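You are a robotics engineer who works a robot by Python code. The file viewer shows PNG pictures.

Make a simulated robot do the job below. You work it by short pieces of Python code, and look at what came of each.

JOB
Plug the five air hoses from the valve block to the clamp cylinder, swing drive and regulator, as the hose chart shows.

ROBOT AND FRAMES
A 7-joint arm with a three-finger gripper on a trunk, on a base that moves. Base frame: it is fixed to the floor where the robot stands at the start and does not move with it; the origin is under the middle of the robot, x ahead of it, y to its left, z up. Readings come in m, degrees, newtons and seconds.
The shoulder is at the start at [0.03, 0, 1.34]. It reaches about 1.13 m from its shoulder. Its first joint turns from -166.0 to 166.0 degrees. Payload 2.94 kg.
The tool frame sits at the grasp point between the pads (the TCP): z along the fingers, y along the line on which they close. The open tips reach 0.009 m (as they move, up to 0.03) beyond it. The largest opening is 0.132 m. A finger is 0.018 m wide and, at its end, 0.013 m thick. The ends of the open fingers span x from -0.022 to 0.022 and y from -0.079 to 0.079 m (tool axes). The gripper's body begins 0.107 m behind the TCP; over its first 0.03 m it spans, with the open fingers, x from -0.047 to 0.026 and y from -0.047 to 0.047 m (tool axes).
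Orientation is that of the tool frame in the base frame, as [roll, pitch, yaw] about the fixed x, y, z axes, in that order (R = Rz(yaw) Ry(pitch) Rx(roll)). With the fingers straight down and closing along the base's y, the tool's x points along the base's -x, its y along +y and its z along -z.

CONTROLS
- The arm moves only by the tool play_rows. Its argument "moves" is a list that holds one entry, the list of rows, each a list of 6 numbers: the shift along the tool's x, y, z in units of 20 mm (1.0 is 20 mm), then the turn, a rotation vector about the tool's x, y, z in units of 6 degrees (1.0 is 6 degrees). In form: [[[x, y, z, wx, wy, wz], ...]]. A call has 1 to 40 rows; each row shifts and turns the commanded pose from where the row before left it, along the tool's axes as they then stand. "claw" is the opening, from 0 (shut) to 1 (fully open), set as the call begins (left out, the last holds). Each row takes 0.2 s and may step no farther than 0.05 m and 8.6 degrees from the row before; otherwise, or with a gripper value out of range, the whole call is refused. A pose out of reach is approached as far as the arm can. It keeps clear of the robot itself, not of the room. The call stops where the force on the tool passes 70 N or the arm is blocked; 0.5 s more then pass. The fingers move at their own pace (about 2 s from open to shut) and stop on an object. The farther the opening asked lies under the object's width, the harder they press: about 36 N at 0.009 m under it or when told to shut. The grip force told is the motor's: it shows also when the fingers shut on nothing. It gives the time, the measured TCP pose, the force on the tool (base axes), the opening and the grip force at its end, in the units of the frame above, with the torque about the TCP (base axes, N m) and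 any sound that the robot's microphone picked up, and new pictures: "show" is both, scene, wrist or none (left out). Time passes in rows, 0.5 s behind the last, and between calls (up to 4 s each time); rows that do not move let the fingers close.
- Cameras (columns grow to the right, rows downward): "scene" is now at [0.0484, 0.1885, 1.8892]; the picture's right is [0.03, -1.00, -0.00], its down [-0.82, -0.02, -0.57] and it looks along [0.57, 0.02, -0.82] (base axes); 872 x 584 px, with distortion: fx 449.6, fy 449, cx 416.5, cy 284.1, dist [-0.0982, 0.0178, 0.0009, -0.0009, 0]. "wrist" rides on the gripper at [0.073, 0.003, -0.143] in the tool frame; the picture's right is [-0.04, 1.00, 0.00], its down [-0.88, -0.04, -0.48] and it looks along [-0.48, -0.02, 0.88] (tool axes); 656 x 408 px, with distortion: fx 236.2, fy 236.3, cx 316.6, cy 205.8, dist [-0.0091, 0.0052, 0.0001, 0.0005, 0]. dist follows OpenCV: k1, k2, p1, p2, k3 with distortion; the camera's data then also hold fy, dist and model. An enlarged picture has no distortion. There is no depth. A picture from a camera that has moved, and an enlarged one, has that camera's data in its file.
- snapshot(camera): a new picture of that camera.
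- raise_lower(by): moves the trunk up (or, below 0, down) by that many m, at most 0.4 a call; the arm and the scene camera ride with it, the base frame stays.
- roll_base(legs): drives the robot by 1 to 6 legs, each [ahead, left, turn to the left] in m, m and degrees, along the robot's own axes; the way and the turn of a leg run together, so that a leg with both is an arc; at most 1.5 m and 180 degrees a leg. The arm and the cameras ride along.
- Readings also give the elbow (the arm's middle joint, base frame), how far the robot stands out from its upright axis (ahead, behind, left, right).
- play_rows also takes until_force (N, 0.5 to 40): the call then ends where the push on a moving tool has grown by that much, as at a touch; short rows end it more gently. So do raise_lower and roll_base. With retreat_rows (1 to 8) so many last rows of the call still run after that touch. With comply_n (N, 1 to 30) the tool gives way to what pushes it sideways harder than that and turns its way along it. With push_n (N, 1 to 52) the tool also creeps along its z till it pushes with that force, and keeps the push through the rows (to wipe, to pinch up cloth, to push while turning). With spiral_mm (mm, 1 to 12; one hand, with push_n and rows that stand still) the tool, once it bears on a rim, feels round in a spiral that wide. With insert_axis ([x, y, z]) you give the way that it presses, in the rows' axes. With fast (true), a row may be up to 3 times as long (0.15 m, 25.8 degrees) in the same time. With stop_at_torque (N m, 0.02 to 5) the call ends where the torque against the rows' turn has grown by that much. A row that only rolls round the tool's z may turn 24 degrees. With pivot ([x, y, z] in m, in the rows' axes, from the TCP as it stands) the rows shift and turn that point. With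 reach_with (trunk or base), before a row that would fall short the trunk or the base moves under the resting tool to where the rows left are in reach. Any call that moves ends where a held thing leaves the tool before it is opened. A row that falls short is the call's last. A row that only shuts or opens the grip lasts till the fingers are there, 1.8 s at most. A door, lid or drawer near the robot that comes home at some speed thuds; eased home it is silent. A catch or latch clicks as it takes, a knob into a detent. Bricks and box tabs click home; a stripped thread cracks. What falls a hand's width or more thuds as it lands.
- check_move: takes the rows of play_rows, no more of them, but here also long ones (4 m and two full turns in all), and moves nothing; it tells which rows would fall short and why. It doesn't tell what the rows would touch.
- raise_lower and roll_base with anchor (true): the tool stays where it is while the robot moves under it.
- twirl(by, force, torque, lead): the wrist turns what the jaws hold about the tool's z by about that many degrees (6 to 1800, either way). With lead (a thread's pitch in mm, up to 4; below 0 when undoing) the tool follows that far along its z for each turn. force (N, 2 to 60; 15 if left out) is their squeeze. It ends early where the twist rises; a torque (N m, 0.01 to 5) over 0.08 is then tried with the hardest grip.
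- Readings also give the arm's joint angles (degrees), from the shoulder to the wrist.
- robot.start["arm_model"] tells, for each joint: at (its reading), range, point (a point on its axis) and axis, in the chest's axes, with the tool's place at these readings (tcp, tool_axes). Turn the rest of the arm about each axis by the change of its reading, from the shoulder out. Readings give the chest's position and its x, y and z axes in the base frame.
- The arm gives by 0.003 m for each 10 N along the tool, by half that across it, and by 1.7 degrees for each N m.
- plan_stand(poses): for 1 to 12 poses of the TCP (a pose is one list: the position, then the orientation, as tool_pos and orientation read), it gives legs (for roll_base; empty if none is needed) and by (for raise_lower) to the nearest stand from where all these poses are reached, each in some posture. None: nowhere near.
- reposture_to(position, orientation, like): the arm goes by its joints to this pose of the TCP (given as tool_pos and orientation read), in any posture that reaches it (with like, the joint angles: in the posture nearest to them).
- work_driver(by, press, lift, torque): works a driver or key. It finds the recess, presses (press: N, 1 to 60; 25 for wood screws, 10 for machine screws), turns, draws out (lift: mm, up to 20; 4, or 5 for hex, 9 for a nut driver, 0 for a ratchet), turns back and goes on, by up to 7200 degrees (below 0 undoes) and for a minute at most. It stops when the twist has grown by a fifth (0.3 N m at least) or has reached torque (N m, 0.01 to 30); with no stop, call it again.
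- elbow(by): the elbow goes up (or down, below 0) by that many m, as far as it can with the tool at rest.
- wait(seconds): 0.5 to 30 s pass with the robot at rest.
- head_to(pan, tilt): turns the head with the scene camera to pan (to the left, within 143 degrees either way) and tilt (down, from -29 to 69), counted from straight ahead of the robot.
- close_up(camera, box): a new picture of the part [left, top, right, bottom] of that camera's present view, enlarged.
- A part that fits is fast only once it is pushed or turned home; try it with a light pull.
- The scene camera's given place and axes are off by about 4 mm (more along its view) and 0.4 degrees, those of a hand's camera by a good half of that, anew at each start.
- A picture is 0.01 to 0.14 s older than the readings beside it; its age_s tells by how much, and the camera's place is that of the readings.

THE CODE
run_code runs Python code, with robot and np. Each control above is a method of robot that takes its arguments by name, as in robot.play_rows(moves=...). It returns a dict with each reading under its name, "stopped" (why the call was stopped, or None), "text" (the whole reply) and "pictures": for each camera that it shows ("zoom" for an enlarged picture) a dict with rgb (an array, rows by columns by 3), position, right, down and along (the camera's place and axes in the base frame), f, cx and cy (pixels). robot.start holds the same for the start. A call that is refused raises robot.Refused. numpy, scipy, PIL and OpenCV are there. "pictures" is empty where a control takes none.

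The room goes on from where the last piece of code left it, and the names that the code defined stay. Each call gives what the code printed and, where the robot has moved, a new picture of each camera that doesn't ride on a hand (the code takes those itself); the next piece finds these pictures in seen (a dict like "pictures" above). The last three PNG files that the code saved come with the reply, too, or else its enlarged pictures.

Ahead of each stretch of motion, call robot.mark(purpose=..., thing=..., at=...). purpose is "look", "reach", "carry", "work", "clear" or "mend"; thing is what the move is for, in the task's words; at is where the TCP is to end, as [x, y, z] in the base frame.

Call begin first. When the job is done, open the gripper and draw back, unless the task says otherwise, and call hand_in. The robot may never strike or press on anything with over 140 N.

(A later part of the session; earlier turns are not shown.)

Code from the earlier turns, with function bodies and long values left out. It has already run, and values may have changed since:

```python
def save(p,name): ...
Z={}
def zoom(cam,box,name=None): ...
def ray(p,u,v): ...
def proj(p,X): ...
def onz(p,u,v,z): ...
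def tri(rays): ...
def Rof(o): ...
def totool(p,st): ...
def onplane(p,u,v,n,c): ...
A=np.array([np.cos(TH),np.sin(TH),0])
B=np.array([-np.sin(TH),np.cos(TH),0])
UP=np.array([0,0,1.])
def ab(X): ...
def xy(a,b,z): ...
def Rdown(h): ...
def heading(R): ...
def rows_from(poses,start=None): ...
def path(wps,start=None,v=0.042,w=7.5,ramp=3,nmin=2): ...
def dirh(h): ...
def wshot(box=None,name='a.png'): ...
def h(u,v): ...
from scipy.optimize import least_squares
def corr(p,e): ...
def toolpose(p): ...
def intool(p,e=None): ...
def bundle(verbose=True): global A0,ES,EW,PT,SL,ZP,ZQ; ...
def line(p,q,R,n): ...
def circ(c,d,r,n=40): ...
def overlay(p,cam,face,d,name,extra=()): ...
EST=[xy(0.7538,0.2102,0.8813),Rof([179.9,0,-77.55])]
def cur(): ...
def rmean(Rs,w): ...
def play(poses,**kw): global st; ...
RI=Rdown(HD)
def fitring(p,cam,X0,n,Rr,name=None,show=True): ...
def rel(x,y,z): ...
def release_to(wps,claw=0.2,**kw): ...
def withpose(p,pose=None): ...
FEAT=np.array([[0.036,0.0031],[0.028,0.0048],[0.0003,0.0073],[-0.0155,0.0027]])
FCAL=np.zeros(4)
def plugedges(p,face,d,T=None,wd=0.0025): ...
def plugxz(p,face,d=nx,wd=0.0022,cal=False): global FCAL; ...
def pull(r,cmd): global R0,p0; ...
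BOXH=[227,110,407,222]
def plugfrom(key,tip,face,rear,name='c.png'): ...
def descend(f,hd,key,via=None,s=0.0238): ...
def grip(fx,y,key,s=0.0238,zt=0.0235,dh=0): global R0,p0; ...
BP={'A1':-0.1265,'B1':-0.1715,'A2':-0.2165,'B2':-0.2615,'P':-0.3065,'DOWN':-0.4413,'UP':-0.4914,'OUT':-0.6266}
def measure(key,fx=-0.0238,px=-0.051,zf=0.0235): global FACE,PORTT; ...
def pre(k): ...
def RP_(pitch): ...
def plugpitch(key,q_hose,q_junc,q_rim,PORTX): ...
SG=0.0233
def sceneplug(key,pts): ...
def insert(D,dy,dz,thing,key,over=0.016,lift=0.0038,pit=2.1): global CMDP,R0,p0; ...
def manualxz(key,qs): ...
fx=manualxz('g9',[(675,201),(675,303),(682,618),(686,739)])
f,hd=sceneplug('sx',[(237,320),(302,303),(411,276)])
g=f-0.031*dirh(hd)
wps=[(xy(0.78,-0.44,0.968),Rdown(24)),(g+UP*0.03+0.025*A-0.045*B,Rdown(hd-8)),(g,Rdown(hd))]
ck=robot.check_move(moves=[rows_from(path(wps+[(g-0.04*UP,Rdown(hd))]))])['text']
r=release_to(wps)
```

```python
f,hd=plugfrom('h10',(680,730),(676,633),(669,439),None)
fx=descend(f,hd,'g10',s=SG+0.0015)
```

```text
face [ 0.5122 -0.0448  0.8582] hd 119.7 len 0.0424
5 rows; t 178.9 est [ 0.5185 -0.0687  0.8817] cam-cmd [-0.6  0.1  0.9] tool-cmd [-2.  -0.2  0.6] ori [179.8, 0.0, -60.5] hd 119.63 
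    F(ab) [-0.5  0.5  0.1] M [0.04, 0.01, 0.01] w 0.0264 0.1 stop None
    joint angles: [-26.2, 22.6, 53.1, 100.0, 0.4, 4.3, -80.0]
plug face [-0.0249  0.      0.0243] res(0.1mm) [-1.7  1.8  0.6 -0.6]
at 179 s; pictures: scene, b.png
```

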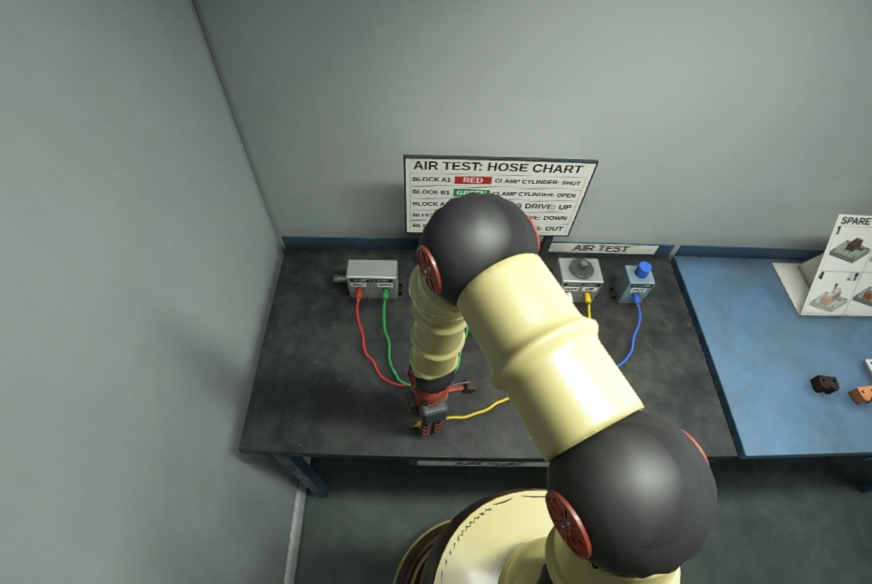

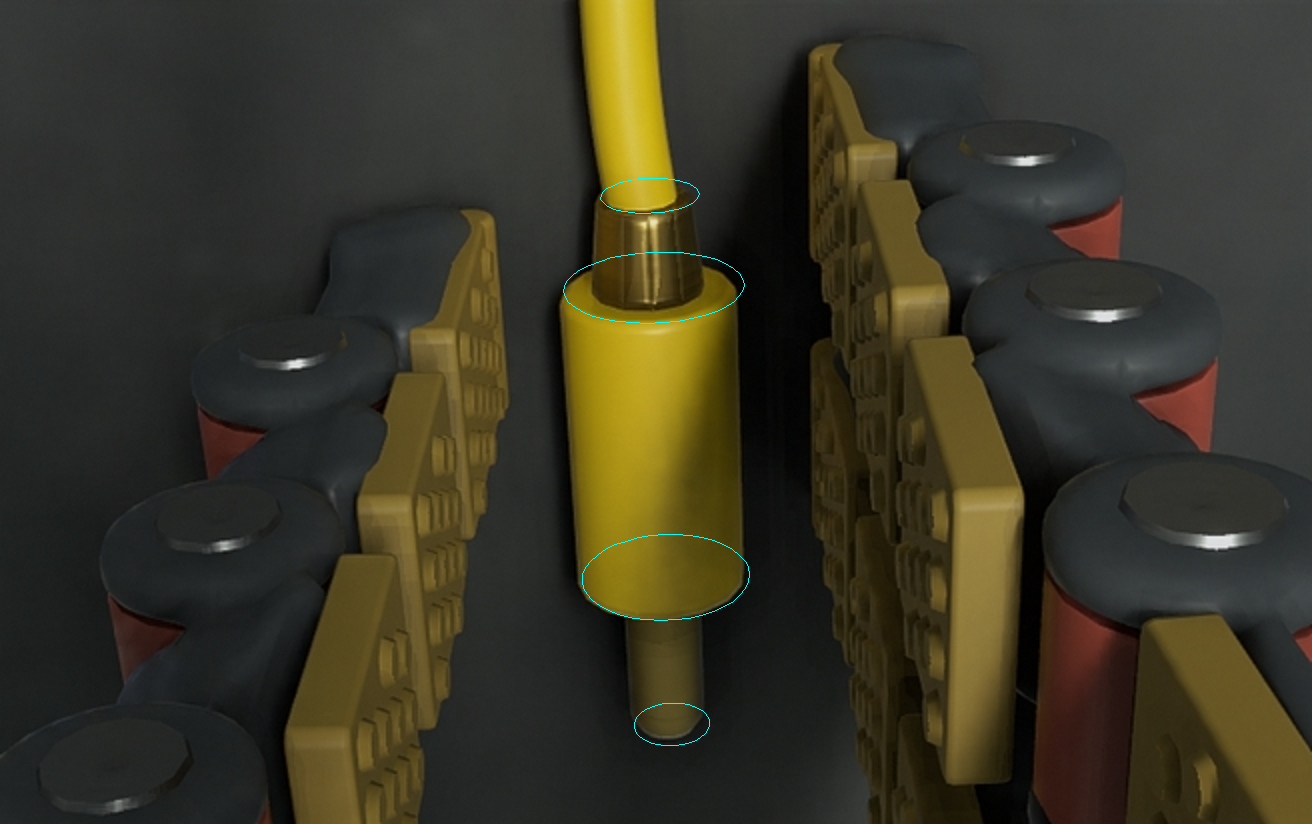

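```python
r=grip(fx,-0.0003,'g10c',s=SG,zt=0.0232)
assert 0.0135<r['grip_width']<0.0155
robot.mark(purpose="carry",thing="yellow hose plug to valve block A2",at=[float(x) for x in pre('A2')+0.028*A])
r=play(path([(xy(0.535,-0.082,0.93),Rdown(112)),(xy(0.66,-0.175,0.97),Rdown(62)),(xy(0.78,-0.215,0.943),Rdown(19)),(pre('A2')+0.001*UP,RI)],v=0.03))
measure('i10',fx=-SG,zf=0.0232)
```

```text
4 rows; t 179.8 est [ 0.5181 -0.067   0.8808] cam-cmd [0.1 1.  0.7] tool-cmd [-1.6  0.   0.5] ori [-179.8, -0.2, -60.5] hd 119.6 
    F(ab) [ 0.5 -0.1  0.4] M [-0.01, -0.06, 0.0] w 0.0149 21.6 stop None
    mean force: [0.37, 0.0, -0.04] | joint angles: [-26.6, 22.5, 53.5, 99.8, -2.8, 3.8, -76.2]
plug face [-0.0226  0.      0.0228] res(0.1mm) [-1.3  1.8  0.3 -0.4]
19 rows; t 184.0 est [ 0.8103 -0.2166  0.9199] cam-cmd [0.3 0.1 1.9] tool-cmd [-1.4 -0.7  0.7] ori [179.9, 0.3, -165.6] hd 14.25 
    F(ab) [-0.1  0.2  0. ] M [0.03, 0.04, -0.05] w 0.0149 30.7 stop None
    joint angles: [-2.1, 41.7, 34.7, 71.1, 0.1, 31.8, 1.5]
plug face [-0.0227  0.      0.0228] res(0.1mm) [-1.6  2.2  0.3 -0.4]
hole [-0.051   0.0002  0.0241] [  74   44 2568]
ring [-0.0513  0.0002  0.0243] n 59 rms(0.1mm) 0.64
port-face [-28.5789   0.2417   1.4846] port abs [ 0.8617 -0.2161  0.8957]
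at 184 s; pictures: scene, c.png, a.png, b.png
```

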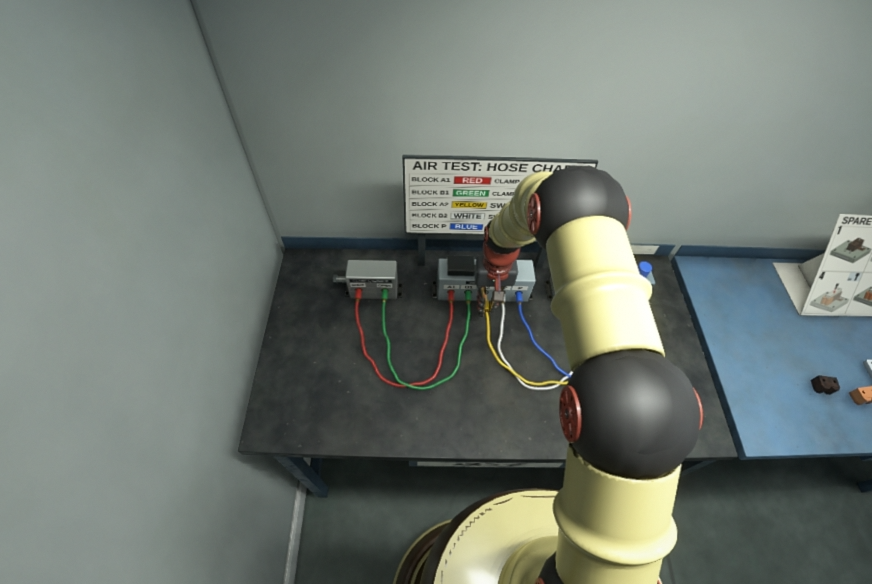

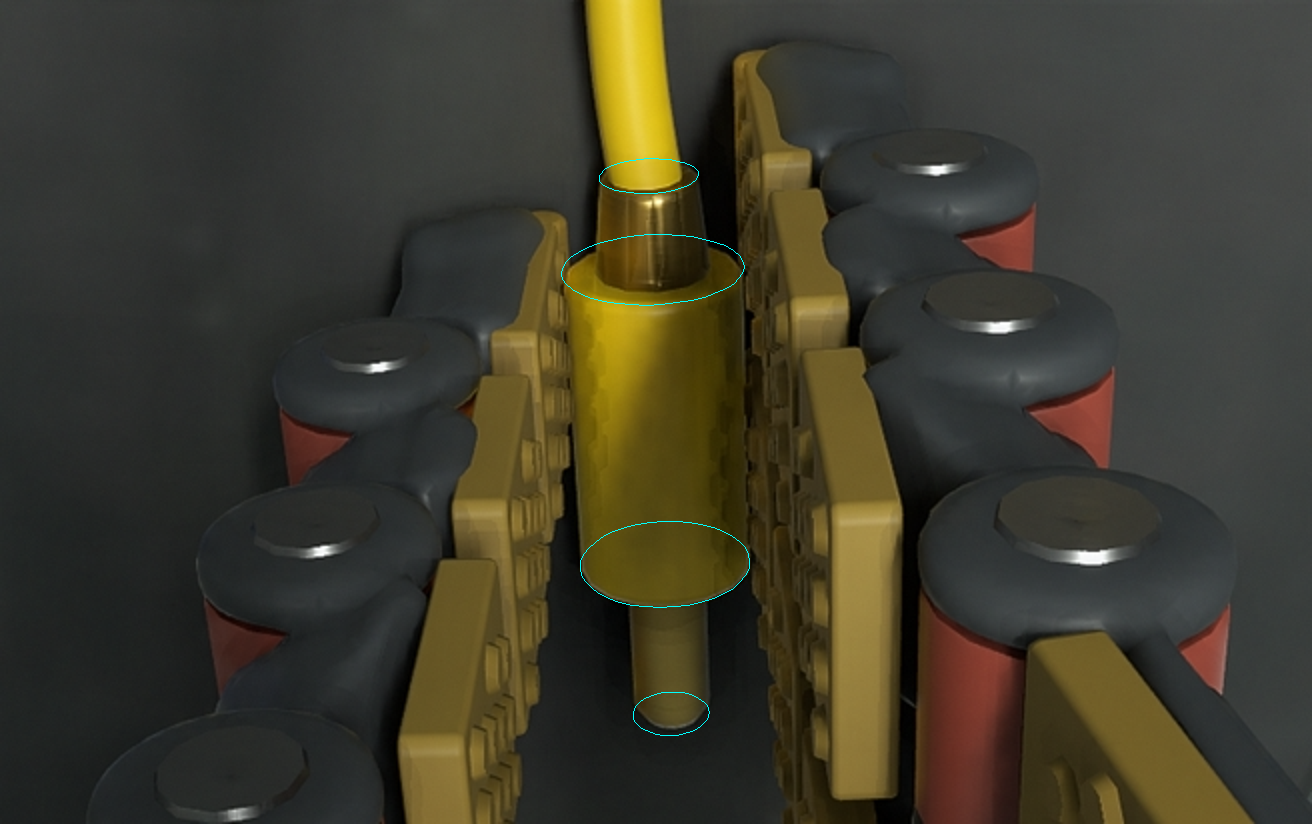

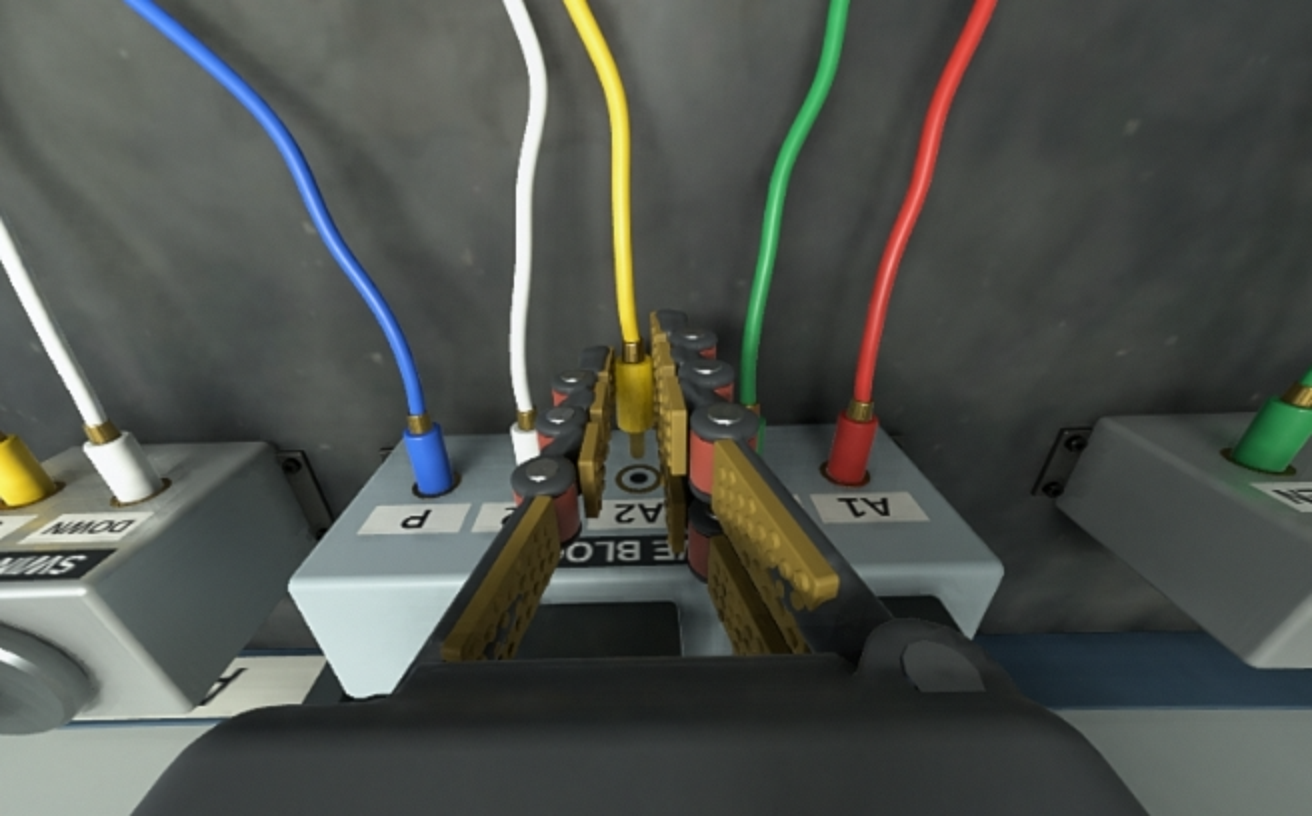

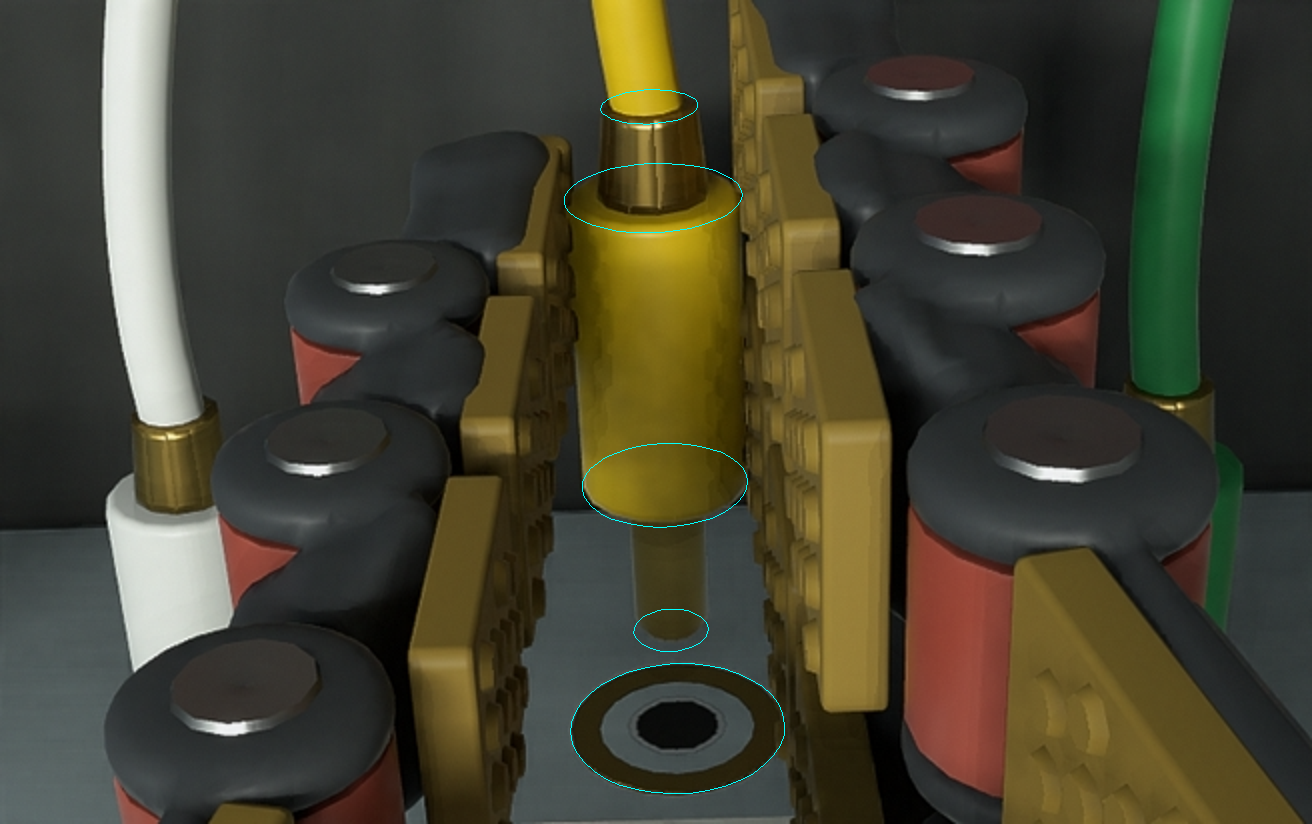

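```python
r=insert(0.0286,0.0003,0.0008,"yellow hose plug into valve block A2, then a light pull",'j10')
```

```text
19 rows; t 188.0 est [ 0.8394 -0.2164  0.9185] cam-cmd [-15.    0.3  -4.6] tool-cmd [-16.   -0.9  -4.2] ori [-179.9, -0.3, -166.0] hd 14.1 
    F(ab) [-30.3  -2.3   3.8] M [-0.21, 0.57, 0.04] w 0.0149 30.4 stop None
    joint angles: [-2.2, 47.4, 31.3, 64.7, -0.2, 36.9, 2.1] | heard: snap
went 0.0291 of 0.0286
4 rows; t 189.1 est [ 0.8363 -0.2162  0.9181] cam-cmd [ 4.5  0.9 -1.5] tool-cmd [ 3.6 -0.9  0.1] ori [-180.0, 0.1, -165.9] hd 14.18 
    F(ab) [ 3.8 -1.  -0.1] M [-0.02, -0.06, -0.01] w 0.0149 30.7 stop None
    joint angles: [-2.2, 45.6, 32.2, 66.4, -0.2, 35.2, 2.0]
at 189 s; pictures: scene, a.png, b.png
```

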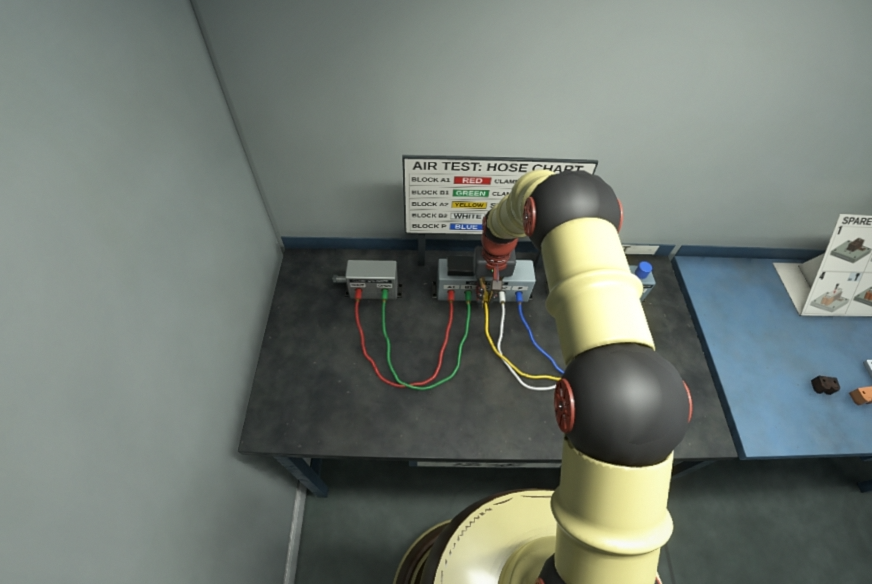

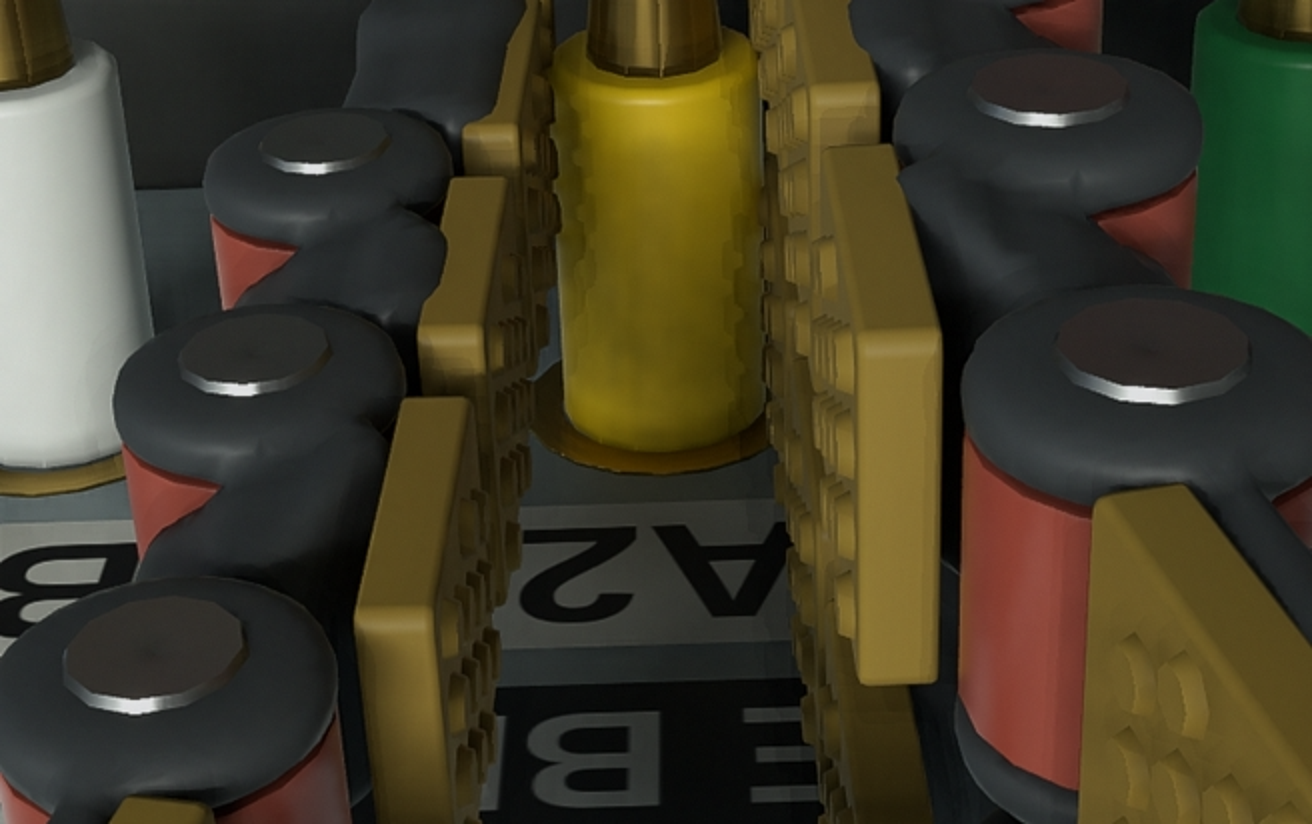

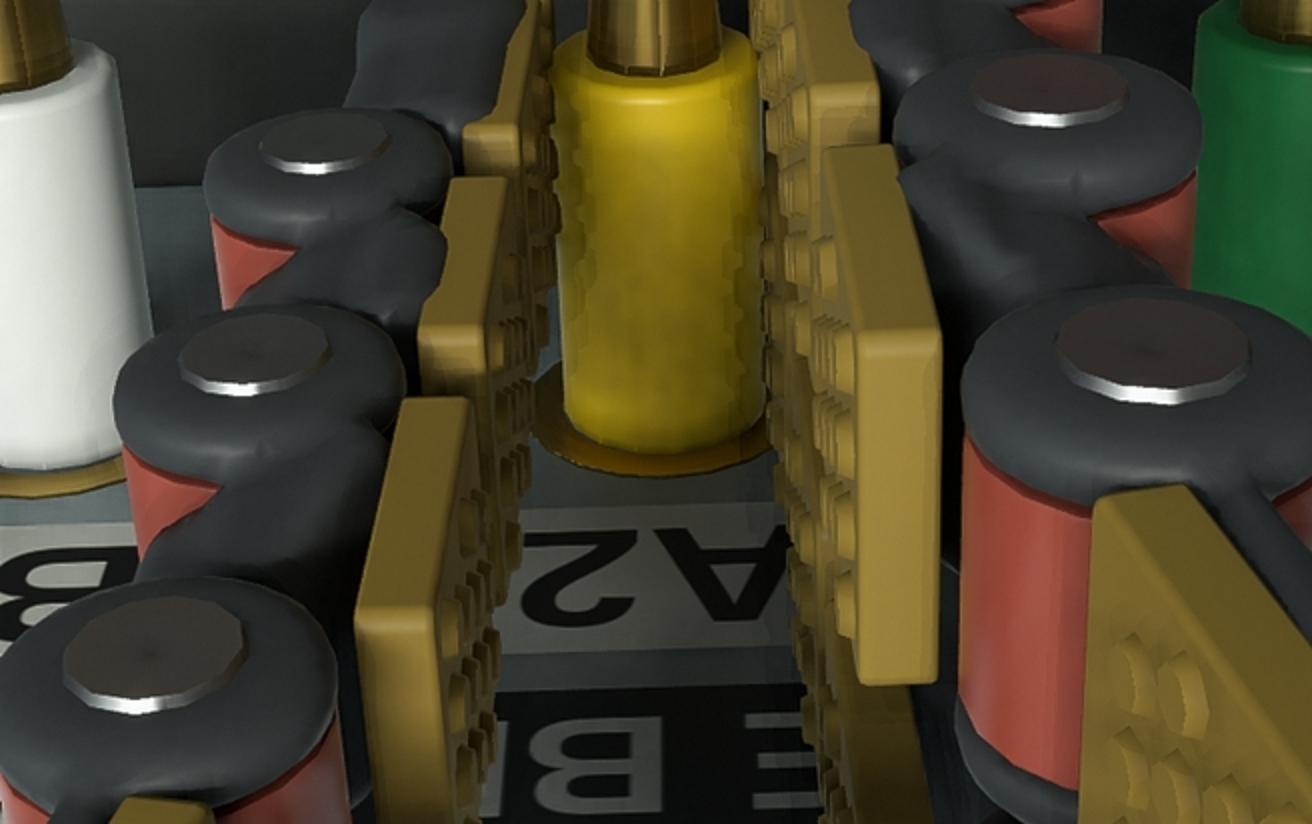

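```python
p0,R0=cur(); q=p0-0.0016*A
r=play([(q,RI)]); EST[0]=q; EST[1]=RI.copy()
assert ab(r['wrist_force'])[0]>4.5
end=xy(0.52,-0.62,1.15)
robot.mark(purpose="clear",thing="yellow plug in A2 and the hoses",at=[float(x) for x in end])
r=release_to([(xy(0.795,-0.222,0.99),RI)])
r=play(path([(xy(0.72,-0.31,1.06),RI),(end,RI)],ramp=2),claw=1.0)
zoom('scene',[335,250,425,310],'a.png'); zoom('scene',[432,250,540,322],'b.png'); zoom('scene',[545,250,657,325],'c.png')
print(r['text'])
```

```text
1 rows; t 189.4 est [ 0.8389 -0.2171  0.9179] cam-cmd [ 5.8 -1.  -0.9] tool-cmd [ 5.  -0.8  0. ] ori [-179.8, 0.3, -165.9] hd 14.1 
    F(ab) [ 8.8 -1.2 -4.3] M [-0.01, -0.09, -0.01] w 0.0149 31.4 stop None
    joint angles: [-2.2, 45.2, 32.5, 66.8, -0.3, 34.7, 2.3]
5 rows; t 192.1 est [ 0.7948 -0.2215  0.9896] cam-cmd [ 0.4  2.3 -1. ] tool-cmd [-1.9  0.8 -1.4] ori [179.9, 0.0, -165.9] hd 14.16 
    F(ab) [-0.8 -0.3  0.3] M [0.03, -0.03, 0.03] w 0.0262 0.0 stop None
    joint angles: [-1.8, 33.4, 34.4, 76.7, 0.2, 35.3, 1.4]
14 rows; t 196.0 est [ 0.5205 -0.6203  1.1495] cam-cmd [ 2.8 -0.8 -1.5] tool-cmd [ 0.6 -1.1 -2.1] ori [179.9, -0.1, -165.8] hd 14.2 
    F(ab) [ 0.   0.5 -0.5] M [0.01, 0.02, 0.03] w 0.1319 0.1 stop None
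    joint angles: [47.2, 7.9, 33.8, 96.7, 0.1, 41.7, -47.7]
t: 196.0
tool_pos: [0.6554, -0.4767, 1.1479]
orientation: [179.9, -0.1, -165.8]
wrist_force: [-0.1, 0.5, -0.5]
moment: [0.01, 0.02, 0.03]
grip_width: 0.1319
finger_force: 0.1
joint angles: [47.2, 7.9, 33.8, 96.7, 0.1, 41.7, -47.7]
elbow: [0.3981, -0.3083, 1.7024]
joints allow a turn about the tool's z of: [220.0, -120.0]
trunk travel left (down, up): [-0.404, 0.136]
robot x, y, heading: [0.1943, -0.2008, 14.1]
stands out: [0.451, 0.271, 0.27, 0.469]
chest position: [0.1962, -0.2017, 1.3391]
chest axes: [[0.9709, 0.2395, -0.0031], [-0.2395, 0.9709, 0.0019], [0.0035, -0.0011, 1.0]]
head pan, tilt: [1.5, 55.0]
at 196 s; pictures: scene, a.png, b.png, c.png
```

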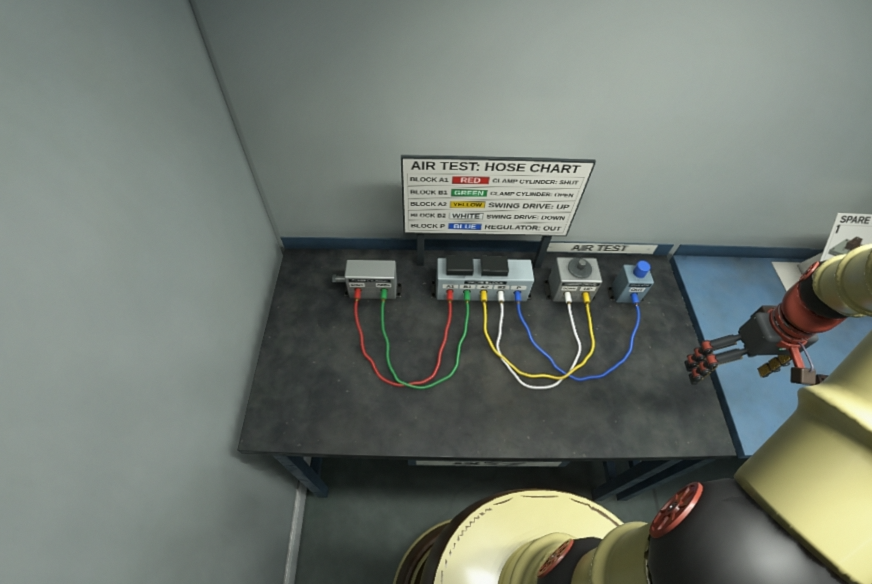

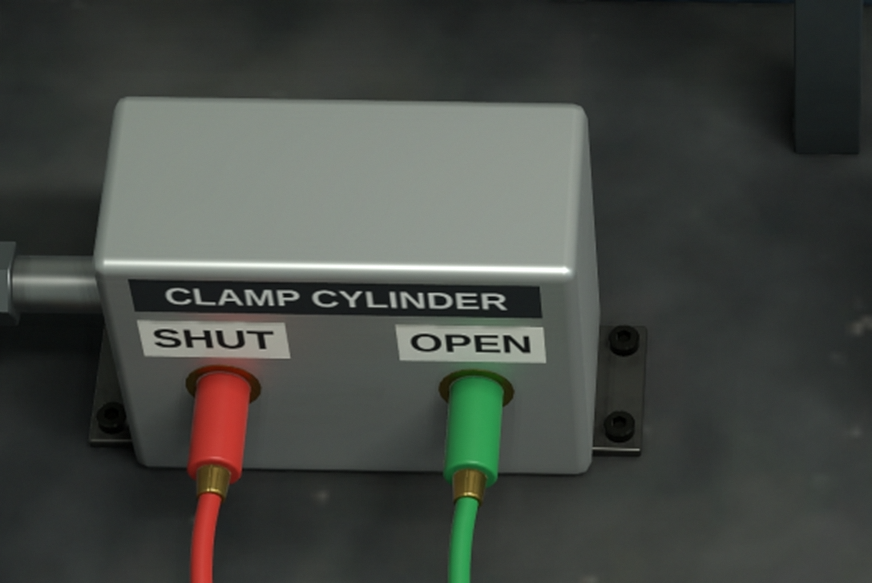

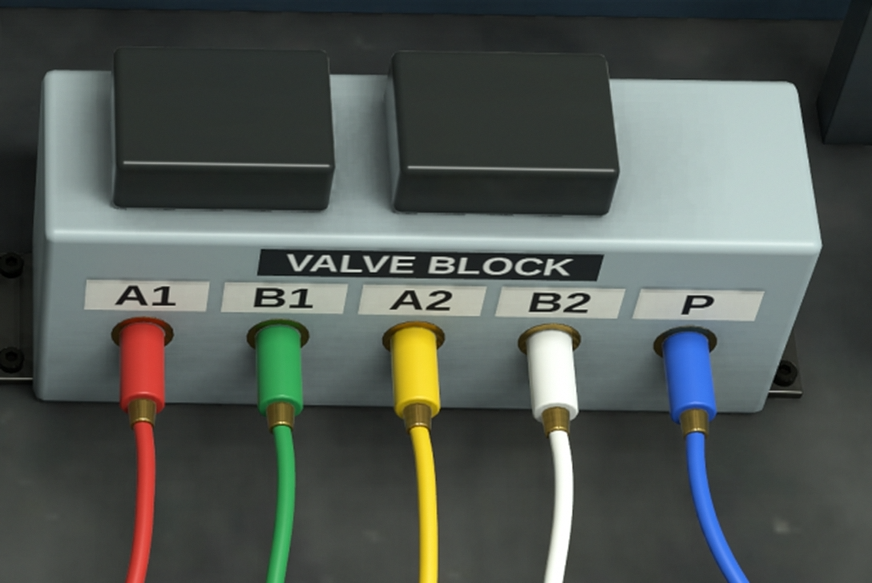

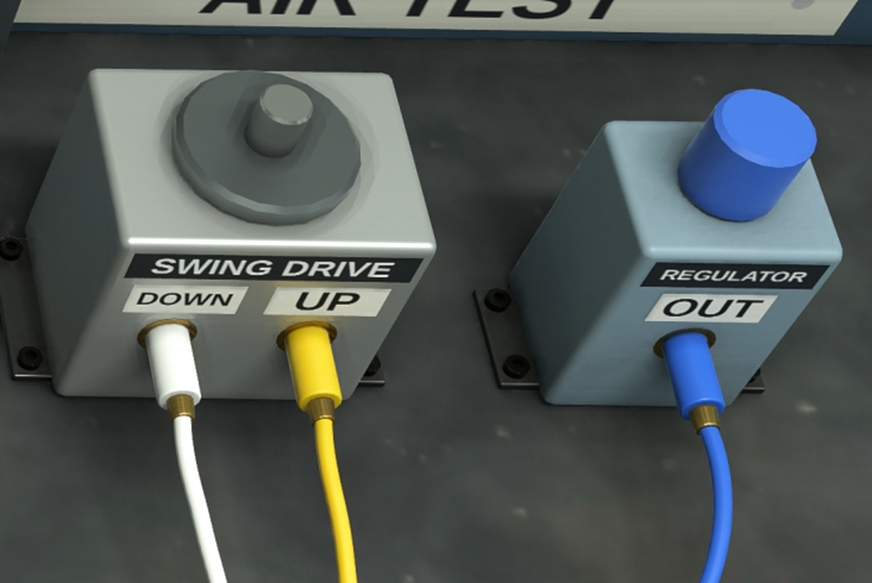

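Request:
hand_in()

```text
Handed in.
```

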